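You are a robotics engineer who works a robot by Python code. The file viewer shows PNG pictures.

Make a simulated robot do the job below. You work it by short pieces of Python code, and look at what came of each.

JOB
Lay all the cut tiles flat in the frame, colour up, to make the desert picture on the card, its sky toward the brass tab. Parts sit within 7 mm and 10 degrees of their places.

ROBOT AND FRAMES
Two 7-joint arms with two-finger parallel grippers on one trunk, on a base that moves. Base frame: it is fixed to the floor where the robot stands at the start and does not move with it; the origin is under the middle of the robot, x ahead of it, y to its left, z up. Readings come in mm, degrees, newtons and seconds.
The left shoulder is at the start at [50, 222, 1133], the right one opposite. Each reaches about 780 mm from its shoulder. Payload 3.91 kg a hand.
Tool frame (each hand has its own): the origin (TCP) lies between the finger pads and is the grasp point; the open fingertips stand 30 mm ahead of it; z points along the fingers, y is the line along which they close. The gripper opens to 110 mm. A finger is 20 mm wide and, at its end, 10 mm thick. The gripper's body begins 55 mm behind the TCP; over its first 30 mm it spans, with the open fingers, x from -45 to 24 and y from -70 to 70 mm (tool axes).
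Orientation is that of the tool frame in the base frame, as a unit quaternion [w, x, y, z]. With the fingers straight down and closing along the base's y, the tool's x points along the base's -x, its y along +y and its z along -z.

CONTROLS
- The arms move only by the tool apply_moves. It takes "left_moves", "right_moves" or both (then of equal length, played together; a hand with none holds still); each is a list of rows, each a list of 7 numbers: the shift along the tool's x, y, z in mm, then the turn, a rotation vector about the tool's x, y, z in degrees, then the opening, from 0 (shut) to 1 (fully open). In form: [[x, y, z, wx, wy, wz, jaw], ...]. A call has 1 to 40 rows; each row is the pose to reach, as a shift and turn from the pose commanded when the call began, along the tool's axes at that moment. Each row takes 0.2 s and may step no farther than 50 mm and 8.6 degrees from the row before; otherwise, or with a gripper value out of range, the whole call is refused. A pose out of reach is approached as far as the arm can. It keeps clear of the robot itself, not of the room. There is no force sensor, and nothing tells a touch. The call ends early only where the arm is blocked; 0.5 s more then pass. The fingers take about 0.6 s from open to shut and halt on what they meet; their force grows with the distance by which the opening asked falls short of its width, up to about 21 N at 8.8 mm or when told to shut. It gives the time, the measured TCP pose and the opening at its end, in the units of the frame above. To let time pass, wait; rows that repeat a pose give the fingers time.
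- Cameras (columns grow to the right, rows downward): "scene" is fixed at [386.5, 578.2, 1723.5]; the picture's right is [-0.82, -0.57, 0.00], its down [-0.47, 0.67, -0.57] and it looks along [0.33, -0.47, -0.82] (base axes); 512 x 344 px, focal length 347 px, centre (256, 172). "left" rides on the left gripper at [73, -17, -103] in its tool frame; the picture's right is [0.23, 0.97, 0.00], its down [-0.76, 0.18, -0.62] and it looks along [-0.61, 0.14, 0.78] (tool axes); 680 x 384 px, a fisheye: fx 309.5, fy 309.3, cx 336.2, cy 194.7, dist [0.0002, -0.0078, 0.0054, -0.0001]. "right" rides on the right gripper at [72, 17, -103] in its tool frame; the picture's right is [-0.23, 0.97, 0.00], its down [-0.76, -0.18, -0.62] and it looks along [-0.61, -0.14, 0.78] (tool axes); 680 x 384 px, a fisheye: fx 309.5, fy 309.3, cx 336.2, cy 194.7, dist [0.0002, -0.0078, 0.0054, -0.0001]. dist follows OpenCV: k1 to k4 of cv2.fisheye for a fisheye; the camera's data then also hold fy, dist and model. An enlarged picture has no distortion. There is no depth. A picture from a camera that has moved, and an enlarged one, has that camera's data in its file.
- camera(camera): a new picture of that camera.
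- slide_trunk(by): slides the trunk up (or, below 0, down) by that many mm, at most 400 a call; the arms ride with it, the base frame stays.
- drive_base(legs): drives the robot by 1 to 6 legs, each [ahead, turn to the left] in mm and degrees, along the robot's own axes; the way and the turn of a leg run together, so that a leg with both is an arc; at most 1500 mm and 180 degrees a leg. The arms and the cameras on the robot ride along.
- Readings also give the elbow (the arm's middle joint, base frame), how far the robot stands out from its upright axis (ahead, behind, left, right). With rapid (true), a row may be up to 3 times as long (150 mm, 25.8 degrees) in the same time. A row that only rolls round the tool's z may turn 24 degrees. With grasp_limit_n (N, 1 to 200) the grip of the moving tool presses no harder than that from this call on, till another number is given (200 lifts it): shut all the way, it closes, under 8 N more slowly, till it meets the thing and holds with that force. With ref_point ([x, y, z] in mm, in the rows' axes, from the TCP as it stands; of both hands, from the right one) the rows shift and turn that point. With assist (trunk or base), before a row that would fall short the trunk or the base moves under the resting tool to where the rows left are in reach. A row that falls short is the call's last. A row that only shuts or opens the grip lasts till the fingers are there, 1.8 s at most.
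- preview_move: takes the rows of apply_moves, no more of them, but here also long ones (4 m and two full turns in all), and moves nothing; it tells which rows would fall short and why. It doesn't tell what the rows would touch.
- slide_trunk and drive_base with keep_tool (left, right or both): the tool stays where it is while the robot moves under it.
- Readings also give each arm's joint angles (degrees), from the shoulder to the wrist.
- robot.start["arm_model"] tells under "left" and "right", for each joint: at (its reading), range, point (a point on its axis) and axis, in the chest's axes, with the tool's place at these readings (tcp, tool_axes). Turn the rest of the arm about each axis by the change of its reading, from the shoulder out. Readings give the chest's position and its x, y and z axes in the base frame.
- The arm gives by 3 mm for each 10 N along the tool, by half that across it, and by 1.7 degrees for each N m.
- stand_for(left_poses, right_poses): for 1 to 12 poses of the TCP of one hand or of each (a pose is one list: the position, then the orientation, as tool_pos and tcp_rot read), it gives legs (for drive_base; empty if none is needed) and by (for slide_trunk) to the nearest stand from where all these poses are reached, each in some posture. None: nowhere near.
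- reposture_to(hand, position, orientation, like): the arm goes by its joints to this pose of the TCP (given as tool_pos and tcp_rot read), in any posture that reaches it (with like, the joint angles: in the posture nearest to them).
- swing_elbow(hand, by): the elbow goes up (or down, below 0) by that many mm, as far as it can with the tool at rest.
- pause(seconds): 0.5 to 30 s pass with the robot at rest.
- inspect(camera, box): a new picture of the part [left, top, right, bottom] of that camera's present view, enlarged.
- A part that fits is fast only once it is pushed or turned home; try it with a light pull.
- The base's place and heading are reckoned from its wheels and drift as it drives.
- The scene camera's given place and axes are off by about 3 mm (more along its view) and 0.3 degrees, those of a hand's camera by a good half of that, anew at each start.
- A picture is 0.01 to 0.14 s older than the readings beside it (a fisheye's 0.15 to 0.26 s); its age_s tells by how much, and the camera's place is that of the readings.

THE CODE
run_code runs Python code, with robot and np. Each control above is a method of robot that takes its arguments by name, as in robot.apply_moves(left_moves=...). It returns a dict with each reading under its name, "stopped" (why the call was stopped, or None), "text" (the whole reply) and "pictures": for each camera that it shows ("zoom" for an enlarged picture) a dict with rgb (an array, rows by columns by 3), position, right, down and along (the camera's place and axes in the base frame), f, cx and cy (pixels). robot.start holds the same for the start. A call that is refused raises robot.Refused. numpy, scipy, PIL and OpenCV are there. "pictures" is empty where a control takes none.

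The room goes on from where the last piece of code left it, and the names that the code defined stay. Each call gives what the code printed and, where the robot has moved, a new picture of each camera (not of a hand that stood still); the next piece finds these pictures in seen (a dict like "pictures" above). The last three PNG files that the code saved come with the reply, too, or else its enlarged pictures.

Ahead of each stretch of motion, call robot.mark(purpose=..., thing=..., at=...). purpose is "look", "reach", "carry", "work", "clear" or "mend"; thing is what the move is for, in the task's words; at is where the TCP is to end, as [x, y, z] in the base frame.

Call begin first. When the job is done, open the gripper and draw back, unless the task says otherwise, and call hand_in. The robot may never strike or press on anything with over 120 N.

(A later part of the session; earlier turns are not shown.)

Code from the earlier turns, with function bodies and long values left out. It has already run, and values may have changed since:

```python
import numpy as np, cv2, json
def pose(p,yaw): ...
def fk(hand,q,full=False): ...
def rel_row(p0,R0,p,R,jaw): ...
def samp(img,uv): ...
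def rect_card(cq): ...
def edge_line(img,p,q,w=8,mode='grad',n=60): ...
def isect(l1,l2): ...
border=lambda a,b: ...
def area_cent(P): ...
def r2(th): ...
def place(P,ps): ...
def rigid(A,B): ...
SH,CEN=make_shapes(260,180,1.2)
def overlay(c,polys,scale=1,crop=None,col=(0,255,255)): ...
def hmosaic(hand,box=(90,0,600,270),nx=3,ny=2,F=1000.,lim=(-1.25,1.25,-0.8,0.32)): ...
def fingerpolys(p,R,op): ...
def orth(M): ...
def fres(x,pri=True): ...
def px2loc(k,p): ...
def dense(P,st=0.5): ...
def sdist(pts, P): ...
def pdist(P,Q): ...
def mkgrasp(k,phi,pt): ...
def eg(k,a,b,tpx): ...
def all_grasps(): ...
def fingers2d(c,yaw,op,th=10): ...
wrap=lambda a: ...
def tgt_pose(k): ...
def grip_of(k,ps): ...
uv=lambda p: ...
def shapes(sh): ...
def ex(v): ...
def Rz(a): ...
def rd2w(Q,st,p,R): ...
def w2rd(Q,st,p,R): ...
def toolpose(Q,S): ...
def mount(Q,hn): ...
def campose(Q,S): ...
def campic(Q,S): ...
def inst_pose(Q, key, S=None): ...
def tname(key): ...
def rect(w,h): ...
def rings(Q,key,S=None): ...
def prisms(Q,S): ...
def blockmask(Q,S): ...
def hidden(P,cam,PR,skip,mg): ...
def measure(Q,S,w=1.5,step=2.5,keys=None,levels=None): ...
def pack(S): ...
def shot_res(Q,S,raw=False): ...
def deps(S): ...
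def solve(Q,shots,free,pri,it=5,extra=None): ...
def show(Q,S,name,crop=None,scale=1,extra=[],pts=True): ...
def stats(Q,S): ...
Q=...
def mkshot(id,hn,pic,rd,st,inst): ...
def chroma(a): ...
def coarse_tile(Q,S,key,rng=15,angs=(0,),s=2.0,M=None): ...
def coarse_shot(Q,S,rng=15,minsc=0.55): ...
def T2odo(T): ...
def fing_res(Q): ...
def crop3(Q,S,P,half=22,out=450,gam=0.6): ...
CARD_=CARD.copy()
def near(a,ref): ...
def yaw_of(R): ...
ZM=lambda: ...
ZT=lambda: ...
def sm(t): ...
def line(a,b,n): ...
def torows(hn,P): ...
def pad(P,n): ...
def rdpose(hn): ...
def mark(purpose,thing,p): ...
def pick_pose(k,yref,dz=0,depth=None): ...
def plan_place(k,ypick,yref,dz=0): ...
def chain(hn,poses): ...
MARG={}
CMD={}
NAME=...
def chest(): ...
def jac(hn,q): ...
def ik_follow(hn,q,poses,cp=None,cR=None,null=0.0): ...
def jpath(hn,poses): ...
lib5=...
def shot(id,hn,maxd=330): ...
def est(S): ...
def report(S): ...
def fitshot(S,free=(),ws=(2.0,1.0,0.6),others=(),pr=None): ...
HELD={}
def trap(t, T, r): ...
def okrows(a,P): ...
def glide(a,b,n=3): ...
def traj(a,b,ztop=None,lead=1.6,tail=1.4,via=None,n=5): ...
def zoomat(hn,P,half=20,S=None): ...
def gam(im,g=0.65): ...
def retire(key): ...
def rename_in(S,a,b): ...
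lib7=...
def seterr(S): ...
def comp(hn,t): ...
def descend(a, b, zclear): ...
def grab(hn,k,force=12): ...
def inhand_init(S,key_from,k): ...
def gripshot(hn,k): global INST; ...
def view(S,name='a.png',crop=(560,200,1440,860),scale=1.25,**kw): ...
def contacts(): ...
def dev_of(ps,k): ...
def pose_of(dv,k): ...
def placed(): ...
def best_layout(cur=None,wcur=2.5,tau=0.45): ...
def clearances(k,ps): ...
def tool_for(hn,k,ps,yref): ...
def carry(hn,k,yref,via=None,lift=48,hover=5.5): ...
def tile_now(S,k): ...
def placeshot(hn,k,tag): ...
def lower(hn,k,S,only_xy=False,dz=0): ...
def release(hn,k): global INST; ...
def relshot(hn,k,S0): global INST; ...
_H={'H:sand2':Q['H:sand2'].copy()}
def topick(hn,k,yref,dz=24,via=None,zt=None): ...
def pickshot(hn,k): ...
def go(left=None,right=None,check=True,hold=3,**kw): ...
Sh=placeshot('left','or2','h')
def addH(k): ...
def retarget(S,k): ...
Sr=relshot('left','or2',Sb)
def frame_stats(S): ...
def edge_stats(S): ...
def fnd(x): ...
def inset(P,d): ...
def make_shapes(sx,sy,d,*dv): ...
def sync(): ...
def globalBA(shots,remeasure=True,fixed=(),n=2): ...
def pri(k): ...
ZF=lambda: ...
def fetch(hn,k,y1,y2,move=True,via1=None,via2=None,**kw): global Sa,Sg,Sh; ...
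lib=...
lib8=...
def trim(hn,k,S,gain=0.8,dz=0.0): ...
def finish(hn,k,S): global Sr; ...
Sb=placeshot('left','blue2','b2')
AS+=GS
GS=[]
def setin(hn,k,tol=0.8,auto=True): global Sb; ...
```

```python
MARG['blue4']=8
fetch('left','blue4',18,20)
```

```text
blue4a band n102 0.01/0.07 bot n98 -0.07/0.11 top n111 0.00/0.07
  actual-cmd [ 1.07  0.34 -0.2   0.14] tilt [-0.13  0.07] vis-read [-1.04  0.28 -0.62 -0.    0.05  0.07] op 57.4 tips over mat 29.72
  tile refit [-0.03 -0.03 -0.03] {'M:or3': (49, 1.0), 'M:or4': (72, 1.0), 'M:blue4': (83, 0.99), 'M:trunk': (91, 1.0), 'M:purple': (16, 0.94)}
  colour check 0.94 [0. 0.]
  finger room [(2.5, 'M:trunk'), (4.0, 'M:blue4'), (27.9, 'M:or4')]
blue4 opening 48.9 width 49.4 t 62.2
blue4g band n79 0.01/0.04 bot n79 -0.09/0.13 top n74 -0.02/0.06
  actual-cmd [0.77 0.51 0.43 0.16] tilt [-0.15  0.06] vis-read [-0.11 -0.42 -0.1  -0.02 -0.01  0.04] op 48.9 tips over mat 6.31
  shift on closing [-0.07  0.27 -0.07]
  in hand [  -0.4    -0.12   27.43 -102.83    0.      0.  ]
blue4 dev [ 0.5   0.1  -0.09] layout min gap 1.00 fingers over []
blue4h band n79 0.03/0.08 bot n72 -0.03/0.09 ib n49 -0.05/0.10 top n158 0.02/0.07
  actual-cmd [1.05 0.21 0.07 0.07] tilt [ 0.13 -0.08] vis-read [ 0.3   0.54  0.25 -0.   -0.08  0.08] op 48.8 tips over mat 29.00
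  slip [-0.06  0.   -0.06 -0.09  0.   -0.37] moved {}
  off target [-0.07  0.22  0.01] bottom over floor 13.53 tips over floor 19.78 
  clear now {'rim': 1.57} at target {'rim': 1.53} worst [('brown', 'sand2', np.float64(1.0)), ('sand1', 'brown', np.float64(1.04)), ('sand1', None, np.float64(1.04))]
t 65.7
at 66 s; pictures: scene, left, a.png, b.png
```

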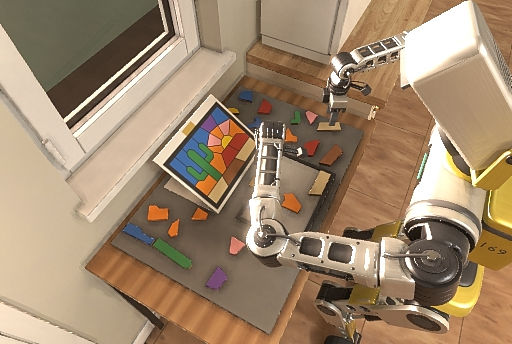

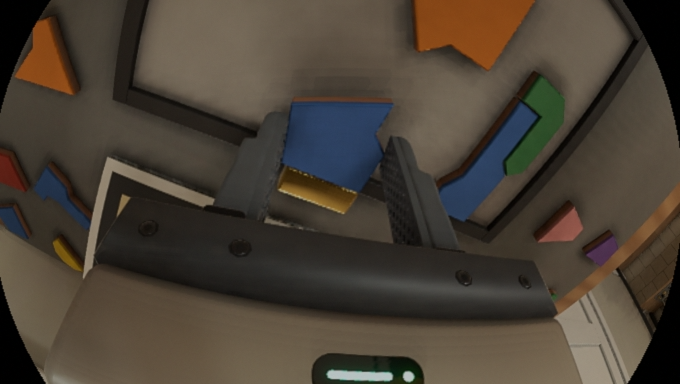

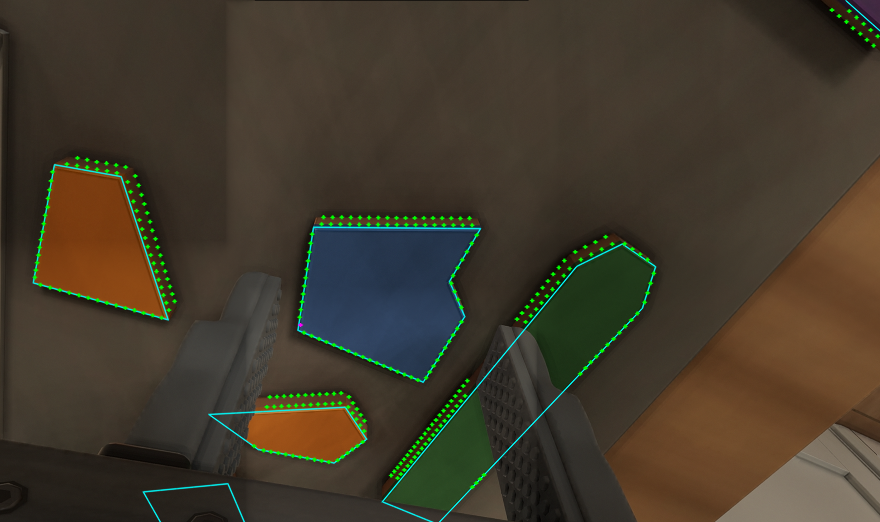

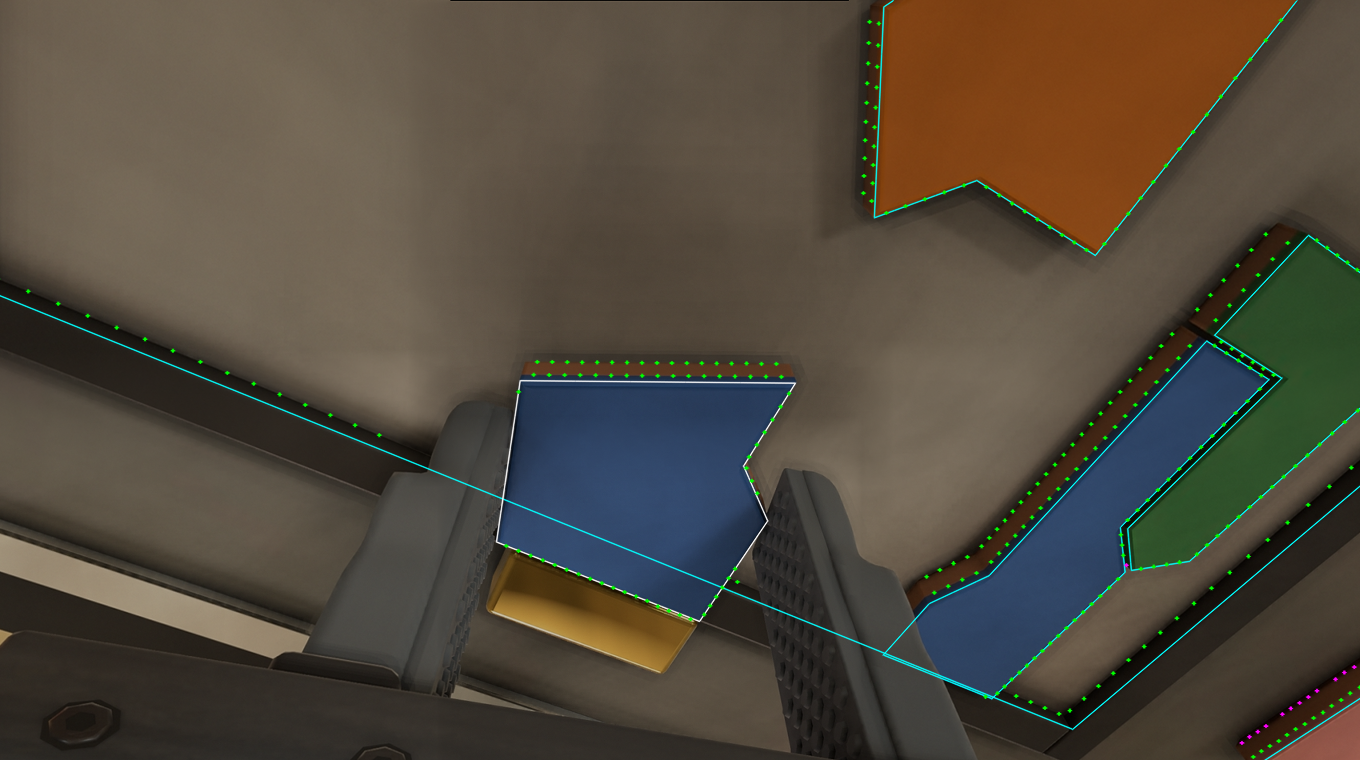

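```python
setin('left','blue4')
if 'left' not in HELD: fetch('left','trunk',1,-173)
```

```text
blue4b band n77 -0.01/0.06 bot n72 -0.08/0.19 ib n48 -0.02/0.04 top n141 0.01/0.06
  actual-cmd [1.28 0.84 0.27 0.1 ] tilt [ 0.13 -0.09] vis-read [ 0.16  0.06 -0.37 -0.06 -0.06  0.08] op 48.8 tips over mat 15.76
  slip [ 0.05 -0.02  0.04  0.12  0.05  0.13] moved {}
  off target [0.23 0.64 0.15] bottom over floor 0.25 tips over floor 6.54 
  clear now {'rim': 1.25} at target {'rim': 1.53} worst [('brown', 'sand2', np.float64(1.0)), ('sand1', 'brown', np.float64(1.04)), ('sand1', None, np.float64(1.04))]
  z off 0.15
blue4r band n77 0.03/0.07 bot n69 -0.06/0.17 ib n47 -0.02/0.04 top n153 0.02/0.06
  actual-cmd [1.32 0.89 0.34 0.09] tilt [ 0.12 -0.09] vis-read [ 0.2   0.01 -0.3  -0.08 -0.05  0.07] op 53.9 tips over mat 15.83
  moved {} 
  dev [-0.25  0.52  0.09] clear {'rim': 1.13} layout [('brown', 'sand2', np.float64(1.0)), ('sand1', 'brown', np.float64(1.04)), ('sand1', None, np.float64(1.05))]
trunka band n91 0.01/0.04 bot n34 -0.08/0.16 top n92 -0.00/0.05
  actual-cmd [ 0.64 -0.   -0.61  0.24] tilt [0.24 0.13] vis-read [-0.62 -0.51  0.07  0.01  0.01 -0.05] op 38.5 tips over mat 28.98
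  tile refit [ 0.12 -0.14 -0.03] {'M:blue1': (8, 1.0), 'M:or3': (44, 1.0), 'M:or4': (56, 1.0), 'M:trunk': (109, 1.0)}
  colour check 0.98 [0. 0.]
  finger room [(6.0, 'M:trunk'), (24.0, 'M:or3'), (57.6, 'M:blue1')]
trunk opening 26.3 width 26.4 t 74.4
trunkg band n58 -0.02/0.03 bot n37 -0.03/0.14 top n44 -0.01/0.03
  actual-cmd [ 0.58 -0.24 -0.06 -0.03] tilt [0.02 0.11] vis-read [ 0.08  0.3  -0.05 -0.03  0.01  0.06] op 26.3 tips over mat 6.23
  shift on closing [-0.12 -0.35  0.03]
  in hand [ 1.000e-02 -1.200e-01  2.735e+01  9.030e+01  0.000e+00  0.000e+00]
trunk dev [ 0.1  -0.25 -0.36] layout min gap 0.99 fingers over ['or2', 'blue2', 'armL']
trunkh band n105 0.00/0.04 bot n68 0.06/0.16 ib n38 -0.06/0.09 top n167 0.04/0.07
  actual-cmd [ 1.39  0.2  -0.14  0.16] tilt [-0.08 -0.16] vis-read [ 0.53  0.75 -0.48 -0.01  0.03  0.01] op 26.2 tips over mat 28.71
  slip [ 0.02  0.03 -0.01  0.01  0.01  0.04] moved {}
  off target [ 0.21 -0.4   0.11] bottom over floor 13.27 tips over floor 19.49 
  clear now {'or2': 0.86, 'blue2': 1.61, 'armL': 2.08} at target {'or2': 1.34, 'blue2': 1.23, 'armL': 1.65} worst [('brown', 'sand2', np.float64(1.0)), ('sand1', 'brown', np.float64(1.05)), ('sand1', None, np.float64(1.05))]
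t 80.7
at 81 s; pictures: scene, left, c.png, a.png, b.png
```

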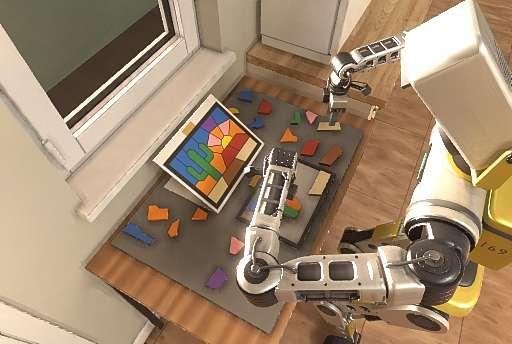

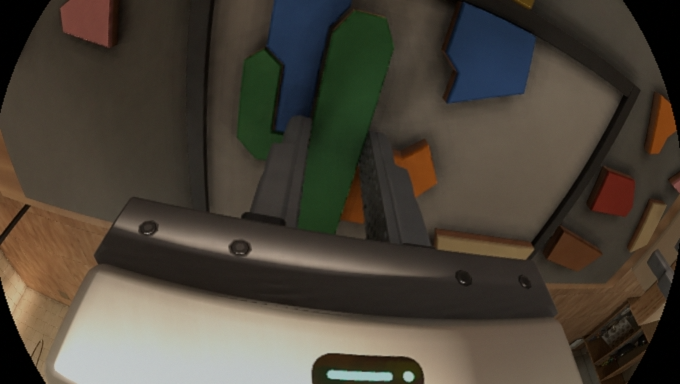

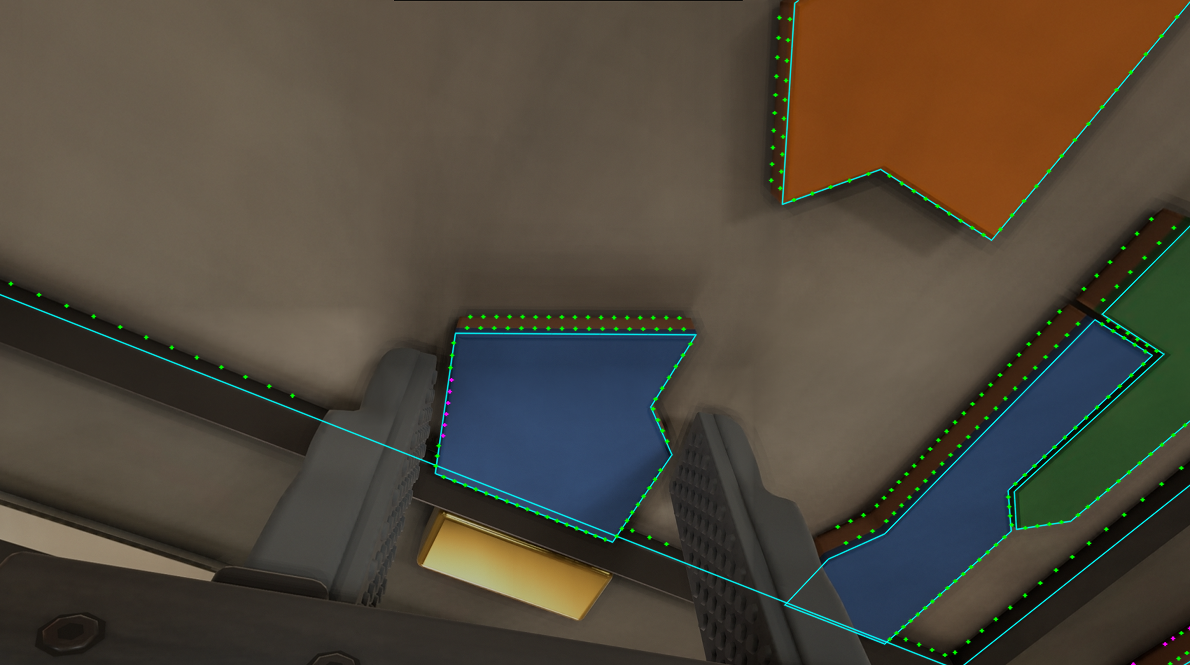

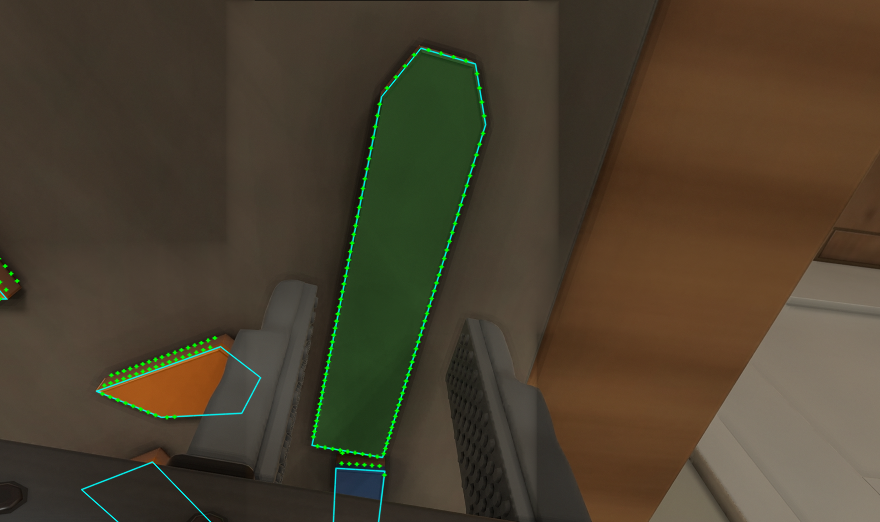

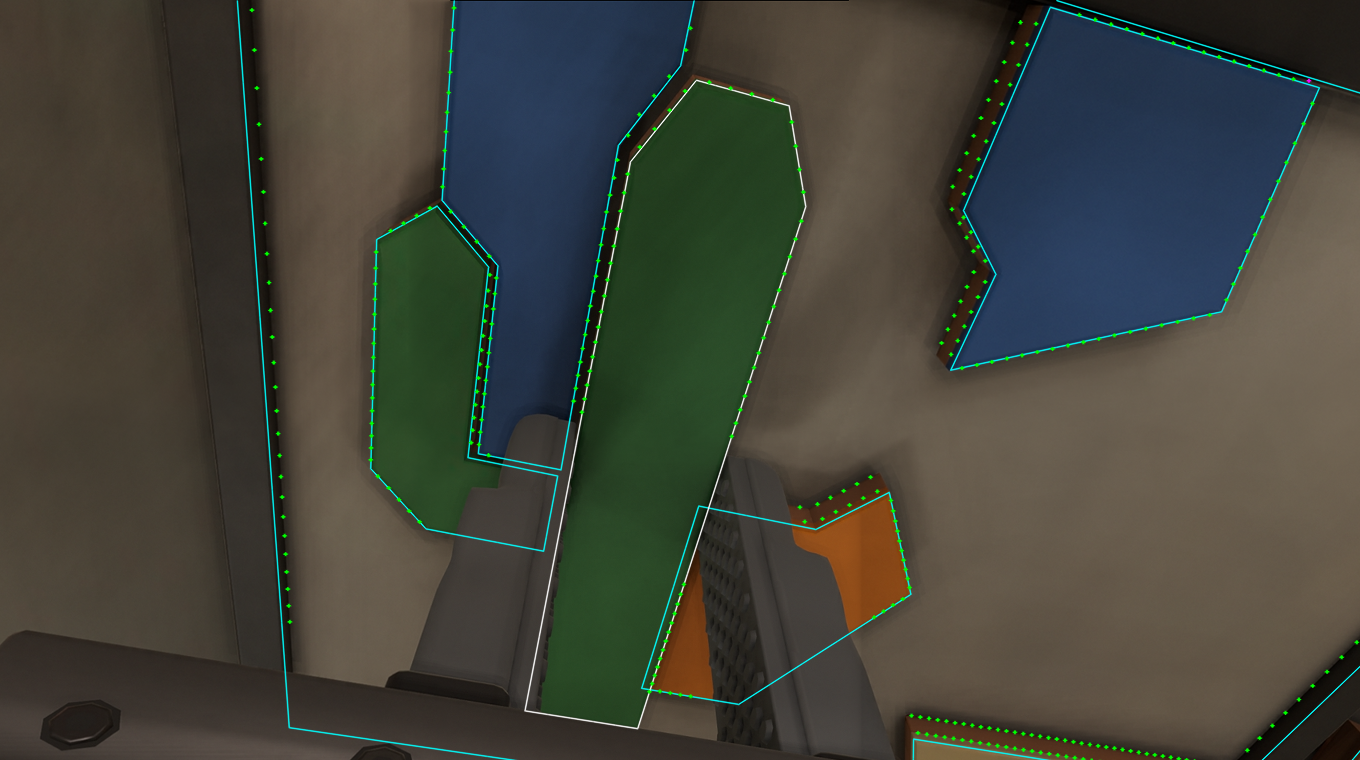

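```python
setin('left','trunk')
if 'left' not in HELD: fetch('left','pink1',-176,-57)
```

```text
trunkb band n64 0.03/0.08 bot n64 0.02/0.13 ib n36 -0.04/0.07 top n159 0.02/0.15
  actual-cmd [1.24 0.62 0.3  0.25] tilt [-0.06 -0.17] vis-read [-0.26  0.34  0.76 -0.01  0.04  0.02] op 26.2 tips over mat 20.49
  slip [ 0.01  0.57 -0.04  0.7  -0.02 -0.03] moved {}
  off target [-0.03 -0.25  0.76] bottom over floor 5.09 tips over floor 11.27 
  clear now {'or2': 0.36, 'blue2': 1.1, 'armL': 1.93} at target {'or2': 1.39, 'blue2': 1.32, 'armL': 1.6} worst [('brown', 'sand2', np.float64(1.01)), ('sand1', 'brown', np.float64(1.05)), ('sand1', None, np.float64(1.05))]
  z off 0.44
NOT RELEASED, off 1.07
at 82 s; pictures: scene, left, b.png
```

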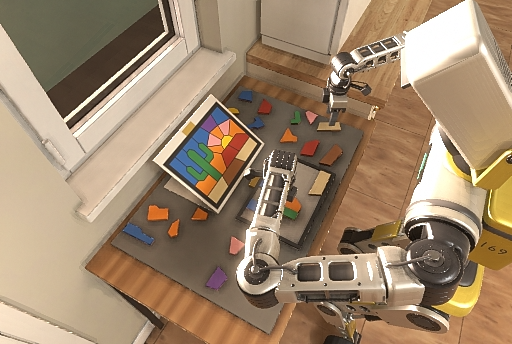

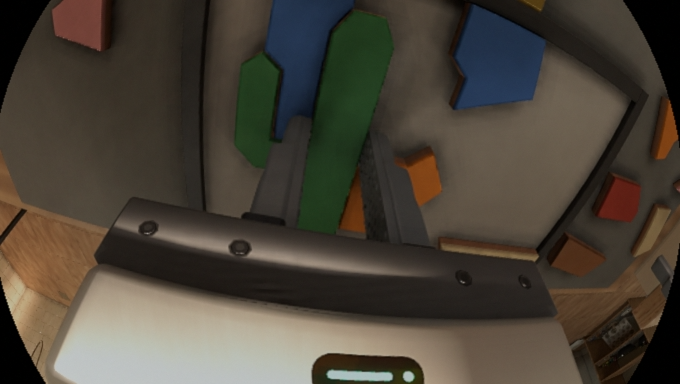

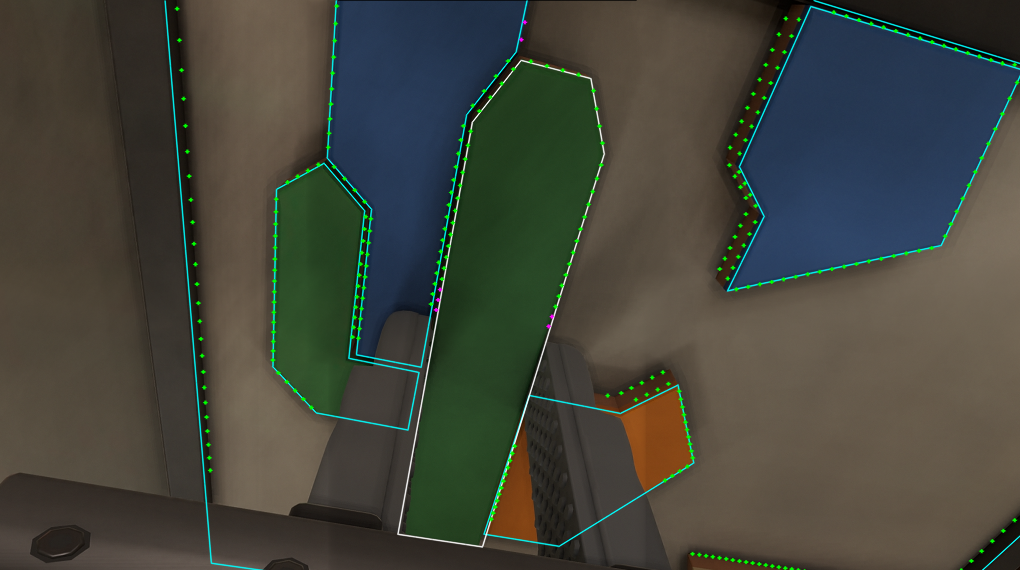

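```python
lib8=lib8.replace("def placeshot(hn,k,tag):\n    S=shot(k+tag,hn);","def placeshot(hn,k,tag,S=None):\n    S=S or shot(k+tag,hn);")
lib8=lib8.replace("return H0,[1,1,0.15,1.5,0.35,0.35]","return H0,[0.5,0.2,0.15,0.3,0.35,0.35]")
lib8=lib8.replace("fitshot(S,['H:'+k],ws=(2.0,1.0),pr=pr);fitshot(S,['H:'+k]+vis,ws=(0.6,0.5),pr=pr)",
"Q['S:'+S['id']][:3]=0.5*(S['cmd'][:3]+ERR[hn][:3]-rd2w(Q,STAND,S['p'],S['R'])[0]);fitshot(S,[],ws=(1.6,0.9),pr=pr,keys=[x for x in S['inst'] if x[0]!='H']);fitshot(S,['H:'+k]+vis,ws=(0.5,0.45),pr=pr)")
lib5=lib5.replace("others=(),pr=None):","others=(),pr=None,keys=None):").replace("measure(Q,S,w,levels=","measure(Q,S,w,keys=keys,levels=")
lib=lib.replace("if key[0]!='I' else samp(img,(u+nn*(0.8*k+1)[:,None])[None])[0].astype(float)","if key[0]=='M' else samp(img,(u+nn*(0.6*k+1)[:,None])[None])[0].astype(float)")
exec(lib);CARD=CARD_.copy();exec(lib5);exec(lib8)
Q['H:trunk']=_H['H:trunk'].copy();Sb['obs']=[]
Sb=placeshot('left','trunk','b',S=Sb);edge_stats(Sb);view(Sb,'b.png',crop=(600,0,1500,950),scale=1.2)
```

```text
trunkb band n64 0.02/0.04 bot n64 0.01/0.11 ib n36 -0.03/0.05 top n161 0.02/0.13
  actual-cmd [1.24 0.64 0.32 0.25] tilt [-0.07 -0.17] vis-read [-0.26  0.36  0.77 -0.01  0.03  0.02] op 26.2 tips over mat 20.50
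  slip [-0.01 -0.02 -0.01 -0.02 -0.    0.02] moved {}
  off target [-0.12  0.33  0.04] bottom over floor 5.06 tips over floor 11.28 
  clear now {'or2': 1.68, 'blue2': 0.98, 'armL': 1.26} at target {'or2': 1.38, 'blue2': 1.33, 'armL': 1.6} worst [('brown', 'sand2', np.float64(1.02)), ('sand1', 'brown', np.float64(1.05)), ('sand1', None, np.float64(1.05))]
trunkb fr/ib1:0.00..-0.02(12) fr/ib3:-0.08..0.02(24) I:sand2/bot0:0.05..0.02(38) I:or2/band1:0.00..-0.09(4) I:or2/bot1:-0.12..-0.17(5) I:or2/top2:-0.01..0.05(10) I:or2/top3:-0.16..-0.11(4) I:blue2/top2:-0.11..-0.16(4) I:blue2/top3:-0.24..-0.30(16) I:blue2/top5:-0.11..-0.12(12) I:blue2/top6:0.06..0.12(4) I:blue2/top7:-0.10..-0.15(10) I:armL/band1:0.08..0.05(12) I:armL/top5:-0.04..0.04(5) I:armL/top6:0.03..0.04(16) I:armL/band7:-0.06..0.07(4) I:blue4/top0:0.14..0.08(17) I:blue4/top1:-0.03..-0.07(12) I:blue4/top2:0.13..0.09(17) I:blue4/band3:0.04..0.01(6) I:blue4/bot3:-0.10..-0.13(6) I:blue4/band4:0.08..0.04(4) I:blue4/bot4:0.02..0.00(4) I:blue4/band5:0.02..-0.00(10) I:blue4/bot5:-0.09..-0.12(10) H:trunk/band0:0.00..0.00(4) H:trunk/top1:-0.01..0.02(4) H:trunk/top2:0.06..0.03(28) H:trunk/band4:0.04..0.00(16) H:trunk/band5:-0.00..-0.01(4)
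at 82 s; pictures: b.png
```

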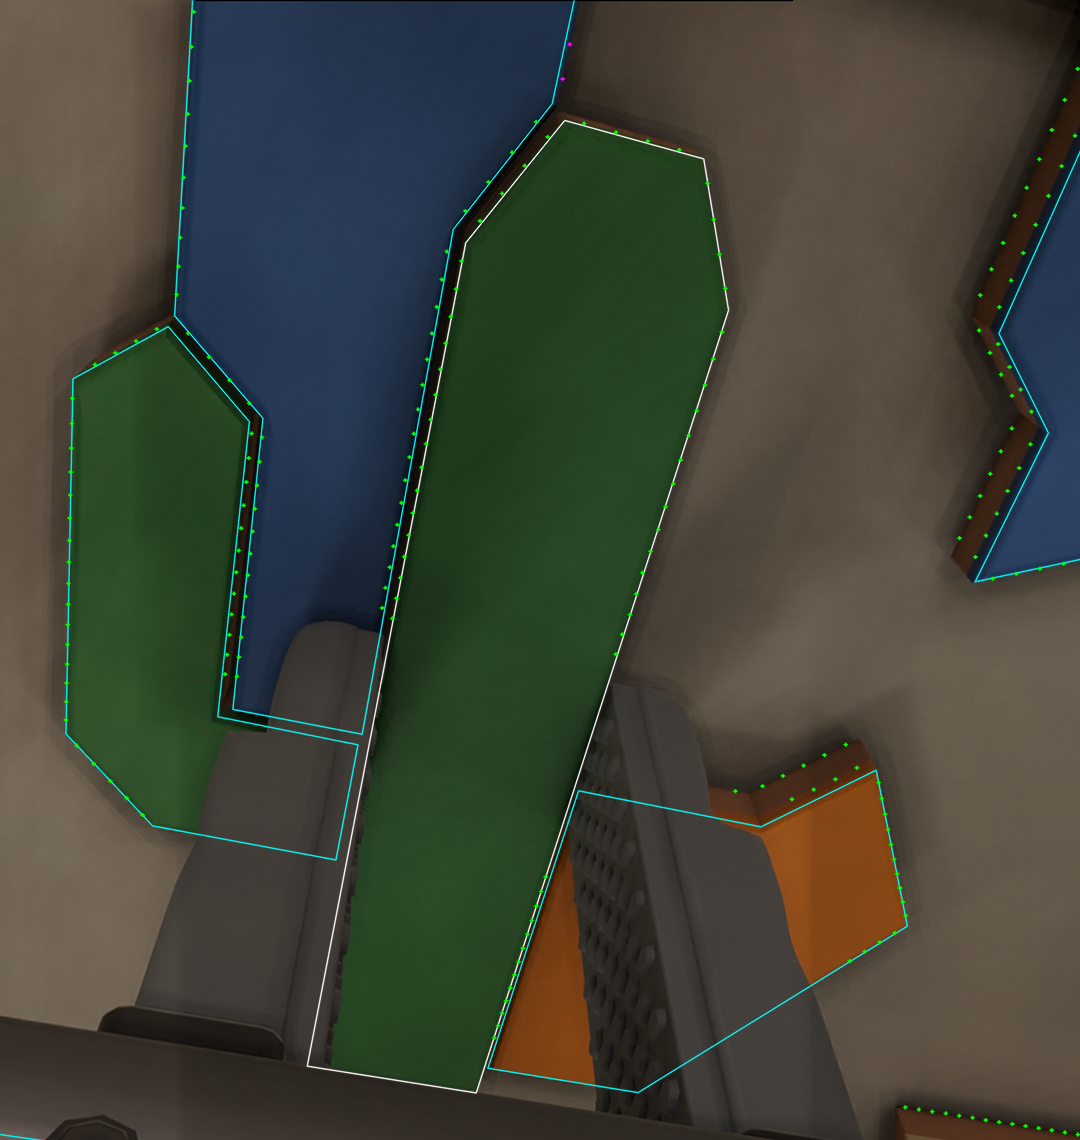

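```python
lib8=lib8.replace("fitshot(S,['I:'+k],ws=(2.0,1.0),pr=pr)","fitshot(S,['I:'+k],ws=(0.8,0.7),pr=pr)");exec(lib8)
finish('left','trunk',Sb)
d=shot_res(Q,Sr,True);print('inliers',np.mean(np.abs(d)<0.35))
if np.abs(dev_of(Q['I:trunk'],'trunk')).max()<1.2: fetch('left','pink1',-176,-57)
```

```text
trunkr band n81 0.01/0.04 bot n62 -0.02/0.09 ib n36 -0.05/0.08 top n173 0.04/0.10
  actual-cmd [1.22 0.77 0.17 0.25] tilt [-0.14 -0.18] vis-read [-0.28  0.5   0.62 -0.08  0.03  0.02] op 30.0 tips over mat 20.35
  moved {} 
  dev [-0.53 -0.25 -0.4 ] clear {'or2': 1.86, 'blue2': 0.65, 'armL': 1.09} layout [('or1', None, np.float64(0.96)), ('trunk', 'or1', np.float64(0.98)), ('brown', 'sand2', np.float64(1.03))]
inliers 0.9943181818181818
pink1a band n121 0.09/0.16 bot n111 0.02/0.17 it n20 -0.21/0.31 top n162 0.04/0.13
  actual-cmd [ 0.67  0.35 -0.65  0.05] tilt [0.07 0.4 ] vis-read [ 1.41 -0.34 -0.81 -0.03  0.08  0.04] op 55.3 tips over mat 29.01
  tile refit [-0.08  0.2   0.18] {'fr': (20, 1.0), 'M:purple': (102, 0.99), 'M:pink1': (74, 1.0), 'I:or2': (33, 0.82), 'I:blue2': (96, 1.0), 'I:armL': (54, 0.96), 'I:trunk': (35, 1.0)}
  colour check 0.70 [3.3 0.3]
  finger room [(5.8, 'M:pink1'), (30.3, 'M:purple'), (106.3, 'M:or4')]
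pink1 opening 43.1 width 43.6 t 88.4
pink1g band n96 0.07/0.12 bot n96 -0.07/0.29 it n20 -0.30/0.45 top n97 0.05/0.12
  actual-cmd [ 1.12  0.26  0.6  -0.09] tilt [0.03 0.3 ] vis-read [ 0.25  0.58 -0.09 -0.03  0.09  0.08] op 43.1 tips over mat 6.92
  shift on closing [-0.11  0.05 -0.02]
  in hand [ -2.3    3.99  28.05 -25.31   0.     0.  ]
pink1 dev [0.03 0.3  0.03] layout min gap 0.96 fingers over ['blue4']
pink1h band n119 0.06/0.08 bot n86 -0.04/0.08 ib n22 -0.03/0.09 top n152 0.00/0.04
  actual-cmd [ 1.07  0.56  0.41 -0.25] tilt [ 0.16 -0.11] vis-read [ 0.11  0.68  0.24  0.03  0.01 -0.08] op 42.9 tips over mat 30.04
  slip [ 0.11  0.1  -0.03 -0.14  0.03 -0.  ] moved {}
  off target [-0.11  0.1  -0.52] bottom over floor 13.93 tips over floor 20.82 
  clear now {'blue4': 1.55} at target {'blue4': 1.74} worst [('brown', 'sand2', np.float64(1.01)), ('brown', None, np.float64(1.05)), ('sand1', 'brown', np.float64(1.06))]
t 93.5
at 94 s; pictures: scene, left, c.png, a.png, b.png
```

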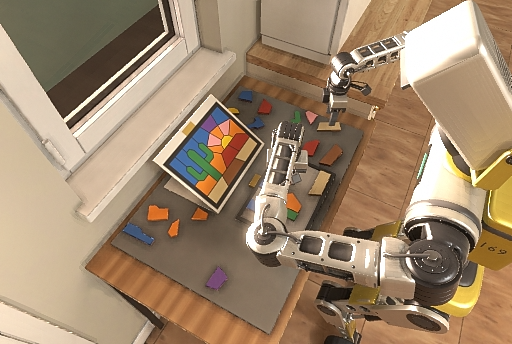

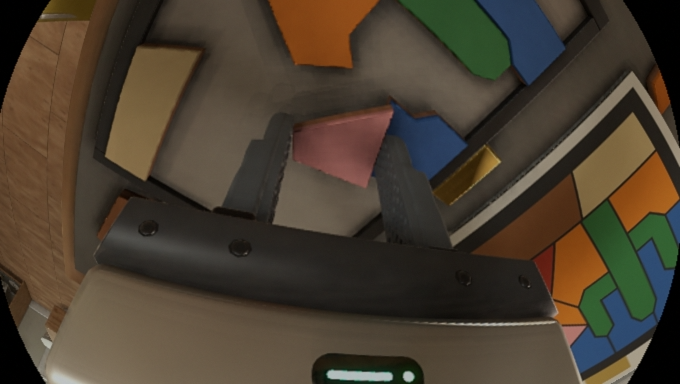

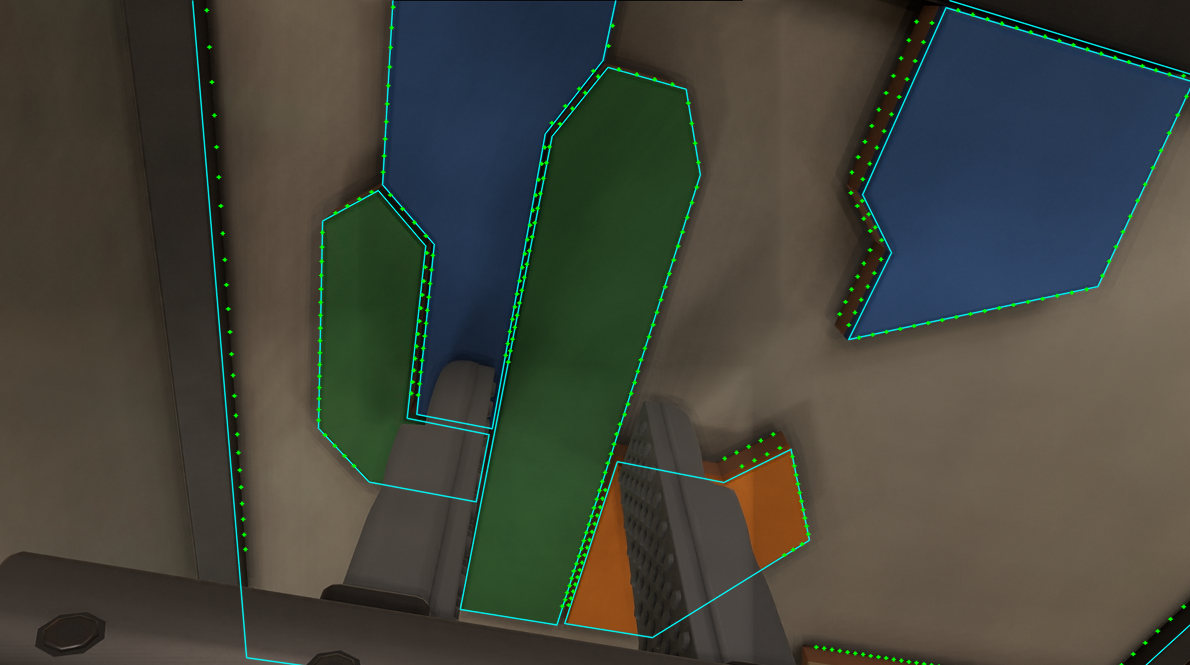

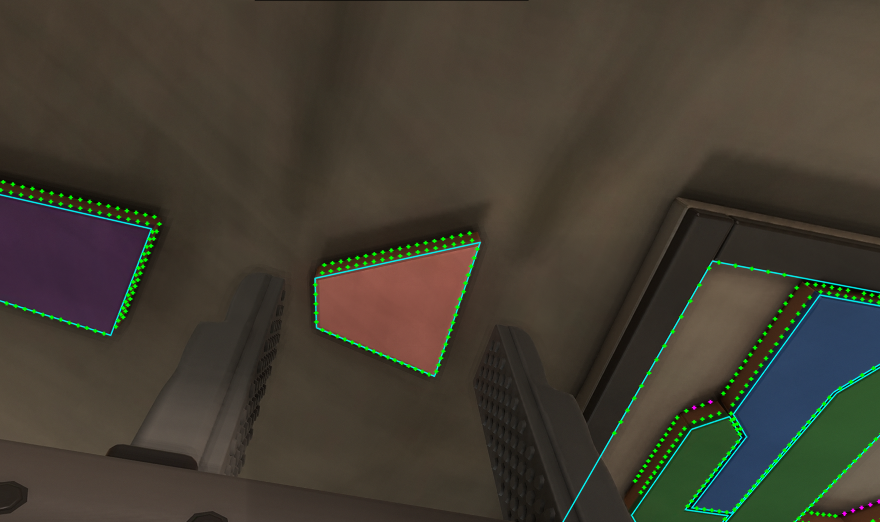

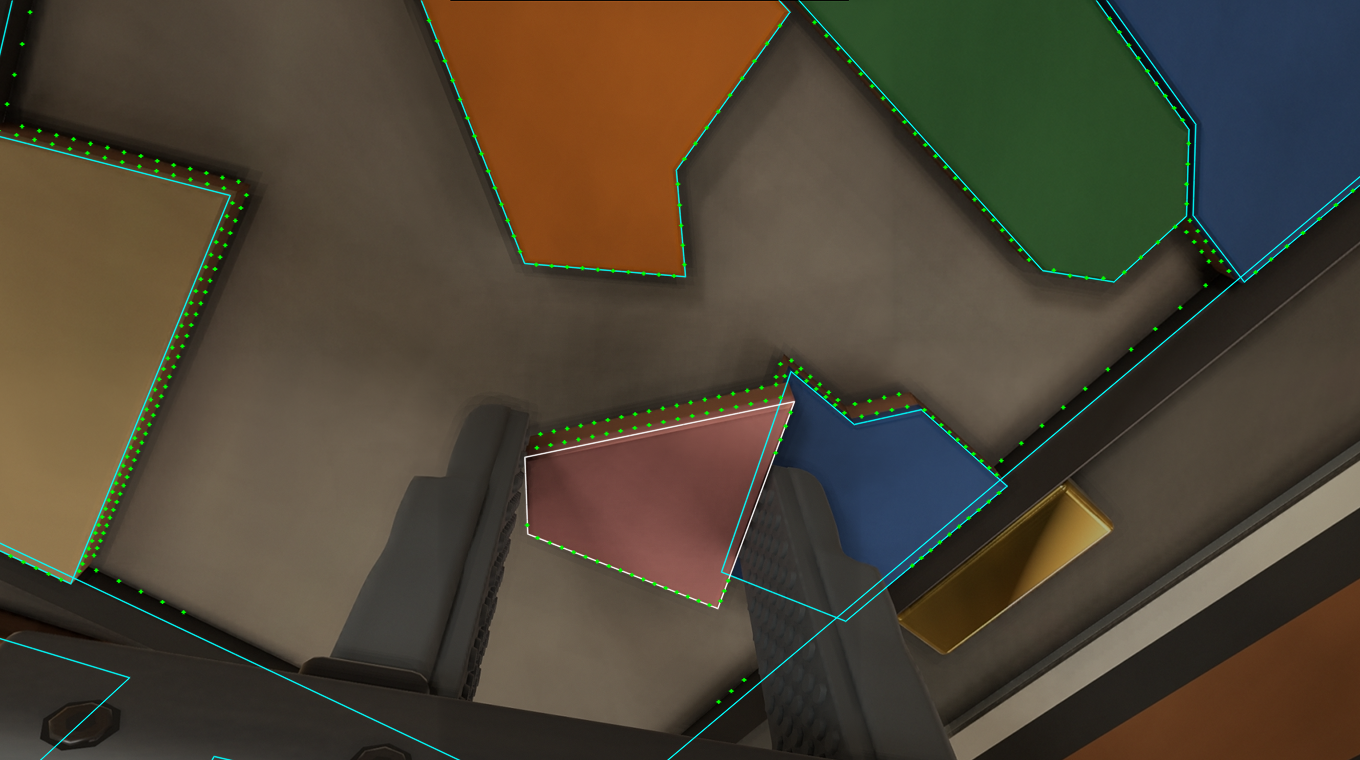

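```python
lib7=lib7.replace("t=pick_pose(k,CMD[hn][3]);mark('reach',NAME[k],t)","t=pick_pose(k,CMD[hn][3]);mark('reach',NAME[k],t);t[2]-=0.5");exec(lib7)
setin('left','pink1')
if 'left' not in HELD: fetch('left','purple',-85,-83)
```

```text
pink1b band n119 0.04/0.06 bot n84 -0.07/0.10 ib n14 0.01/0.03 top n137 -0.01/0.04
  actual-cmd [ 1.04  0.79 -0.1   0.09] tilt [ 0.25 -0.05] vis-read [-0.23 -0.18  0.19 -0.05  0.03 -0.02] op 42.9 tips over mat 19.54
  slip [ 0.02  0.1   0.02  0.02 -0.02 -0.11] moved {}
  off target [0.06 0.42 0.37] bottom over floor 3.41 tips over floor 10.32 
  clear now {'blue4': 1.41} at target {'blue4': 1.75} worst [('brown', 'sand2', np.float64(1.0)), ('brown', None, np.float64(1.04)), ('sand1', 'brown', np.float64(1.05))]
  z off -0.51
pink1r band n124 0.04/0.06 bot n84 -0.07/0.10 ib n15 0.01/0.04 top n151 -0.00/0.03
  actual-cmd [ 1.12  0.82 -0.01  0.12] tilt [ 0.26 -0.04] vis-read [-0.16 -0.15  0.23 -0.04  0.04  0.  ] op 47.2 tips over mat 19.63
  moved {'pink1': [-0.16, -0.02, 0.28]} 
  dev [-0.43  0.28  0.67] clear {'blue4': 1.45} layout [('brown', 'sand2', np.float64(1.0)), ('brown', None, np.float64(1.04)), ('sand1', 'brown', np.float64(1.06))]
purplea band n50 -0.01/0.05 bot n35 -0.09/0.13 top n55 0.02/0.11
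  actual-cmd [ 0.31 -0.08 -0.45  0.07] tilt [-0.19 -0.11] vis-read [-0.42 -0.03 -0.12 -0.06  0.    0.02] op 48.7 tips over mat 28.93
  tile refit [-0.06  0.04  0.1 ] {'M:or3': (63, 0.97), 'M:purple': (77, 0.97)}
  colour check 0.96 [0. 0.]
  finger room [(5.6, 'M:purple'), (138.3, 'M:or3'), (142.7, 'M:or4')]
purple opening 36.7 width 37.5 t 102.4
purpleg band n39 0.02/0.07 bot n28 -0.14/0.21 top n33 -0.02/0.05
  actual-cmd [ 0.57  0.59 -0.01  0.06] tilt [-0.16 -0.19] vis-read [-0.15  0.12 -0.2  -0.02 -0.01  0.02] op 36.7 tips over mat 5.61
  shift on closing [ 0.24  0.03 -0.21]
  in hand [10.63  2.48 26.71 -0.2   0.    0.  ]
purple dev [0.09 0.02 0.05] layout min gap 1.00 fingers over []
purpleh band n71 0.03/0.05 bot n50 -0.00/0.03 ib n26 -0.03/0.05 top n105 0.03/0.09
  actual-cmd [ 1.37  0.33 -0.34  0.03] tilt [-0.03  0.06] vis-read [ 0.63  1.36 -0.34 -0.04 -0.03  0.06] op 36.6 tips over mat 28.08
  slip [-0.   -0.06 -0.01  0.06  0.02  0.14] moved {}
  off target [ 0.1  -0.38 -0.05] bottom over floor 13.27 tips over floor 18.86 
  clear now {'blue4': 2.18, 'pink1': 2.67, 'rim': 1.59} at target {'blue4': 1.8, 'pink1': 2.31, 'rim': 1.61} worst [('brown', 'sand2', np.float64(1.03)), ('brown', None, np.float64(1.06)), ('sand1', 'brown', np.float64(1.09))]
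t 106.4
at 106 s; pictures: scene, left, c.png, a.png, b.png
```

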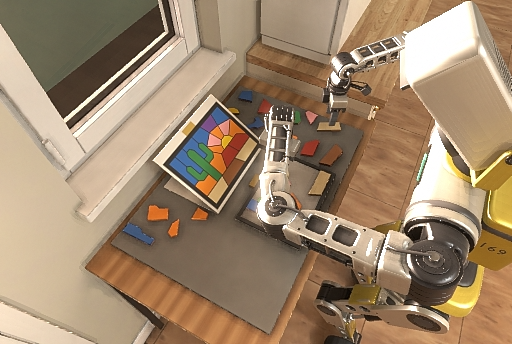

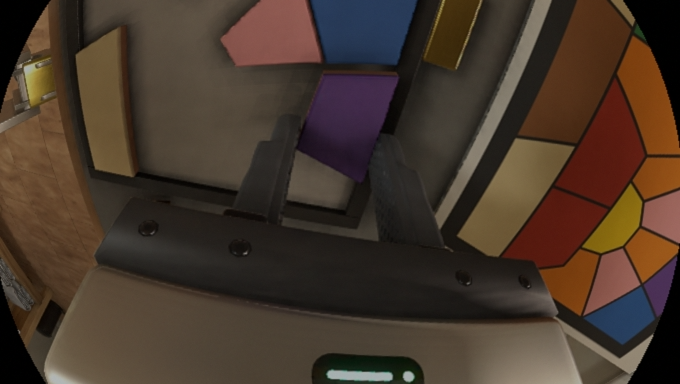

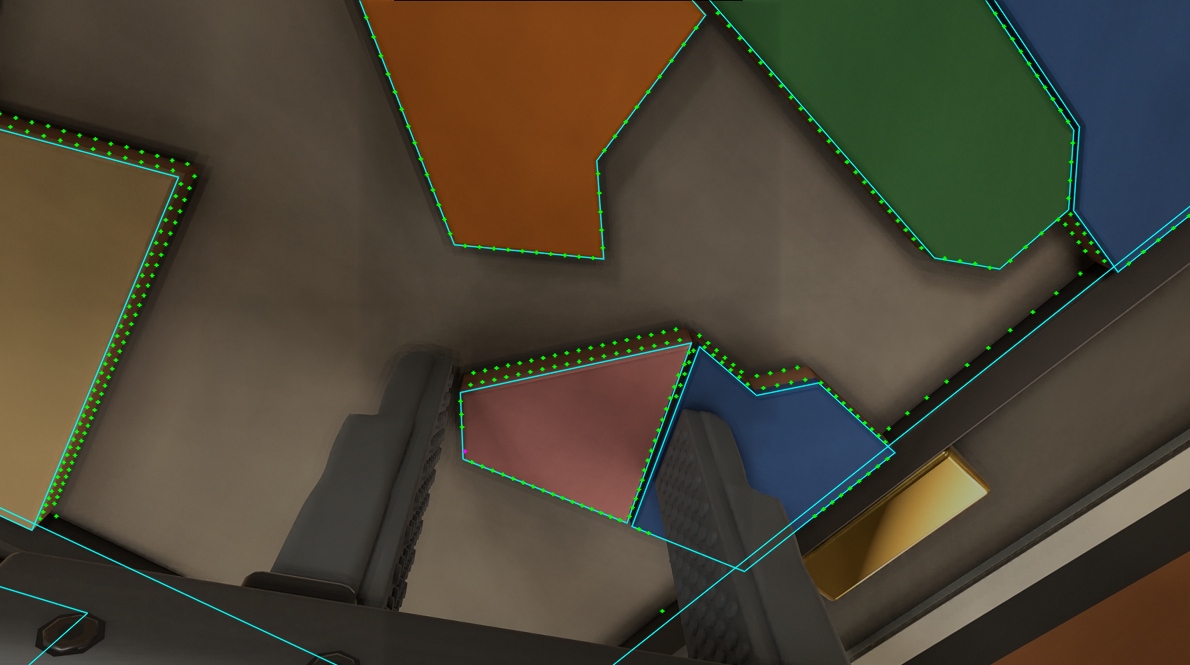

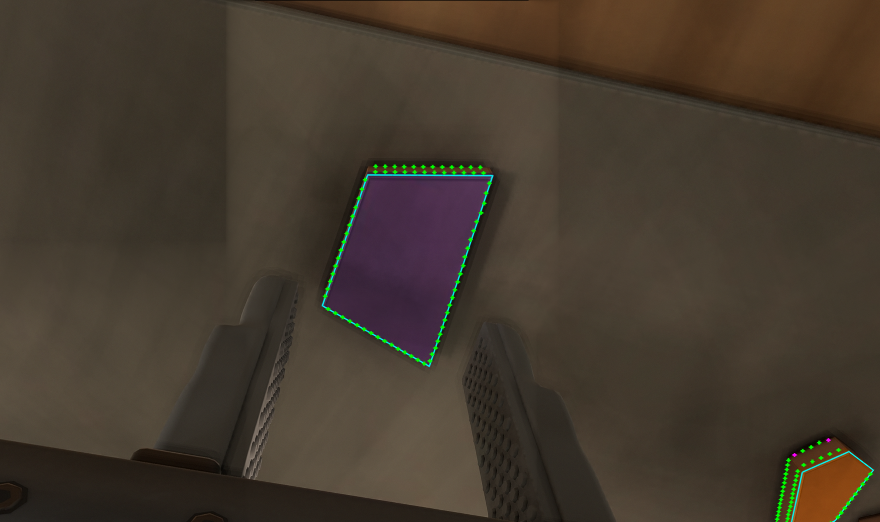

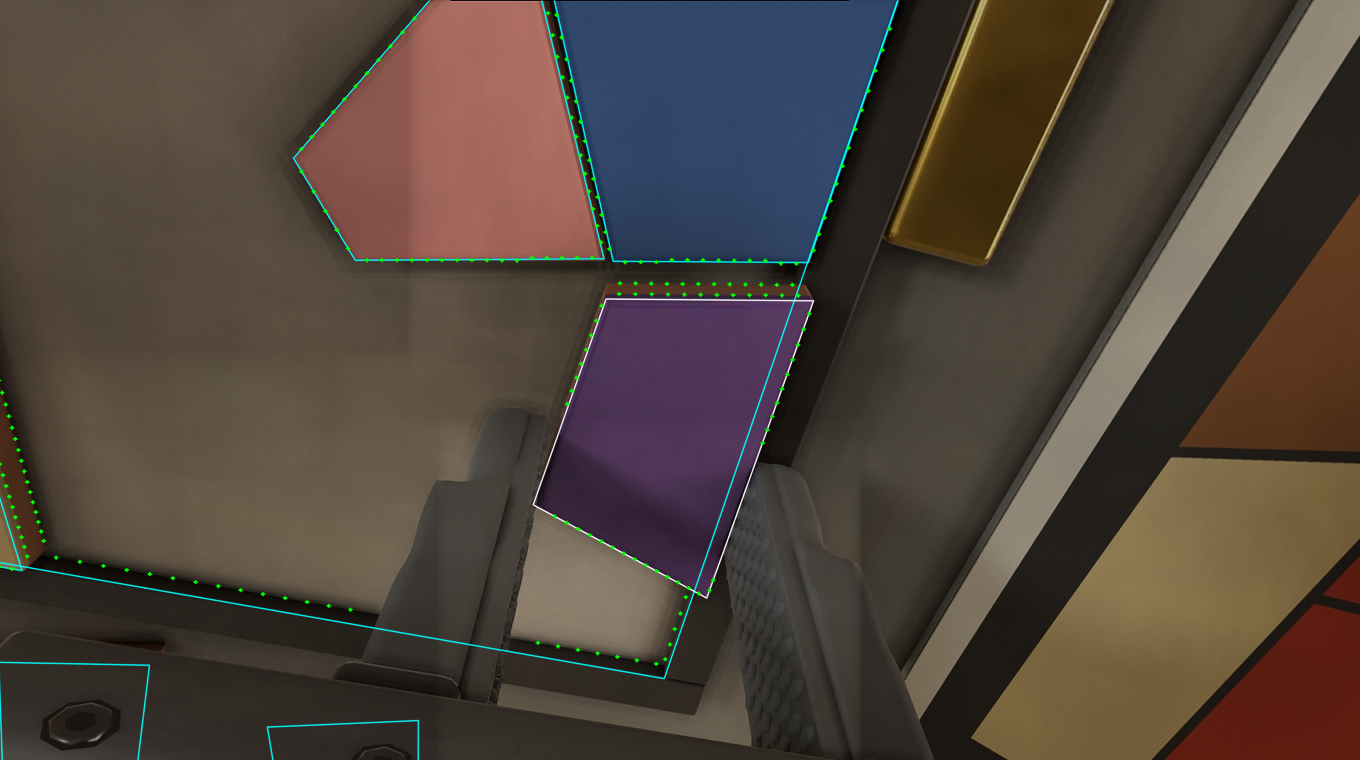

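```python
setin('left','purple')
if 'left' not in HELD: fetch('left','or4',-78,-91,via1=(712,165),via2=(695,172))
```

```text
purpleb band n62 0.02/0.03 bot n36 0.03/0.04 ib n5 0.62/0.97 top n98 0.03/0.07
  actual-cmd [ 1.33  0.59 -0.53 -0.12] tilt [-0.04  0.12] vis-read [ 0.53  0.16  0.07 -0.03  0.06 -0.05] op 36.6 tips over mat 14.71
  slip [ 0.03 -0.02 -0.04  0.02  0.02  0.08] moved {'blue4': [-0.21, -0.06, -0.01]}
  off target [-0.1   0.26 -0.12] bottom over floor -0.06 tips over floor 5.49 
  clear now {'blue4': 1.51, 'pink1': 2.03, 'rim': 1.66} at target {'blue4': 1.81, 'pink1': 2.28, 'rim': 1.61} worst [('brown', 'sand2', np.float64(1.05)), ('brown', None, np.float64(1.07)), ('sand1', 'brown', np.float64(1.1))]
  z off -0.15
purpler band n57 -0.03/0.05 bot n36 -0.01/0.05 ib n7 0.17/0.26 top n100 -0.02/0.06
  actual-cmd [ 1.02  0.57 -0.8  -0.19] tilt [-0.12  0.11] vis-read [ 0.25  0.09 -0.27  0.02  0.01 -0.12] op 40.9 tips over mat 14.44
  moved {'blue4': [-0.33, -0.07, -0.06], 'pink1': [-0.2, -0.01, -0.2], 'purple': [-0.45, 0.16, -0.1]} 
  dev [-0.35 -0.45 -0.18] clear {'blue4': 1.25, 'pink1': 1.7, 'rim': 2.04} layout [('brown', 'sand2', np.float64(1.06)), ('brown', None, np.float64(1.08)), ('sand1', 'brown', np.float64(1.1))]
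or4a band n69 -0.01/0.07 bot n76 -0.08/0.14 it n14 -0.05/0.07 top n88 0.03/0.09
  actual-cmd [ 0.78  1.23 -0.63  0.07] tilt [-0.24 -0.09] vis-read [-0.52  0.05 -1.59 -0.02 -0.01  0.04] op 50.8 tips over mat 28.91
  tile refit [-0.08 -0.09 -0.  ] {'fr': (14, 1.0), 'M:or1': (102, 0.99), 'M:or3': (59, 1.0), 'M:or4': (66, 1.0), 'I:blue2': (6, 0.0)}
  colour check 0.84 [-0.2  0.5]
  finger room [(6.0, 'M:or4'), (29.6, 'M:or3'), (59.5, 'M:or1')]
or4 opening 38.1 width 38.8 t 114.6
or4g band n62 0.05/0.09 bot n63 -0.09/0.13 it n6 -0.01/0.03 top n50 0.02/0.08
  actual-cmd [ 0.73  0.75 -0.11  0.12] tilt [-0.18 -0.08] vis-read [ 0.06  0.07 -0.69  0.04 -0.03  0.01] op 38.1 tips over mat 5.69
  shift on closing [-0.32 -0.09 -0.37]
  in hand [-2.74  2.97 26.82  7.77  0.    0.  ]
or4 dev [-0.04 -0.48 -0.04] layout min gap 1.06 fingers over ['pink1', 'purple']
or4h band n106 -0.02/0.09 bot n53 -0.24/0.36 ib n12 -0.01/0.03 top n145 0.01/0.06
  actual-cmd [ 0.85  0.87 -0.16 -0.08] tilt [0.03 0.35] vis-read [ 0.17  0.29 -0.27  0.03 -0.   -0.04] op 38.1 tips over mat 28.83
  slip [ 0.05  0.   -0.01 -0.07  0.05 -0.05] moved {'blue4': [0.23, 0.04, -0.06]}
  off target [-0.51  0.3  -0.13] bottom over floor 13.90 tips over floor 19.61 
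  clear now {'blue4': 2.95, 'pink1': 1.14, 'purple': 2.06} at target {'blue4': 2.85, 'pink1': 1.63, 'purple': 1.5} worst [('brown', 'sand2', np.float64(1.03)), ('brown', None, np.float64(1.06)), ('sand1', 'brown', np.float64(1.08))]
t 118.1
at 118 s; pictures: scene, left, c.png, a.png, b.png
```

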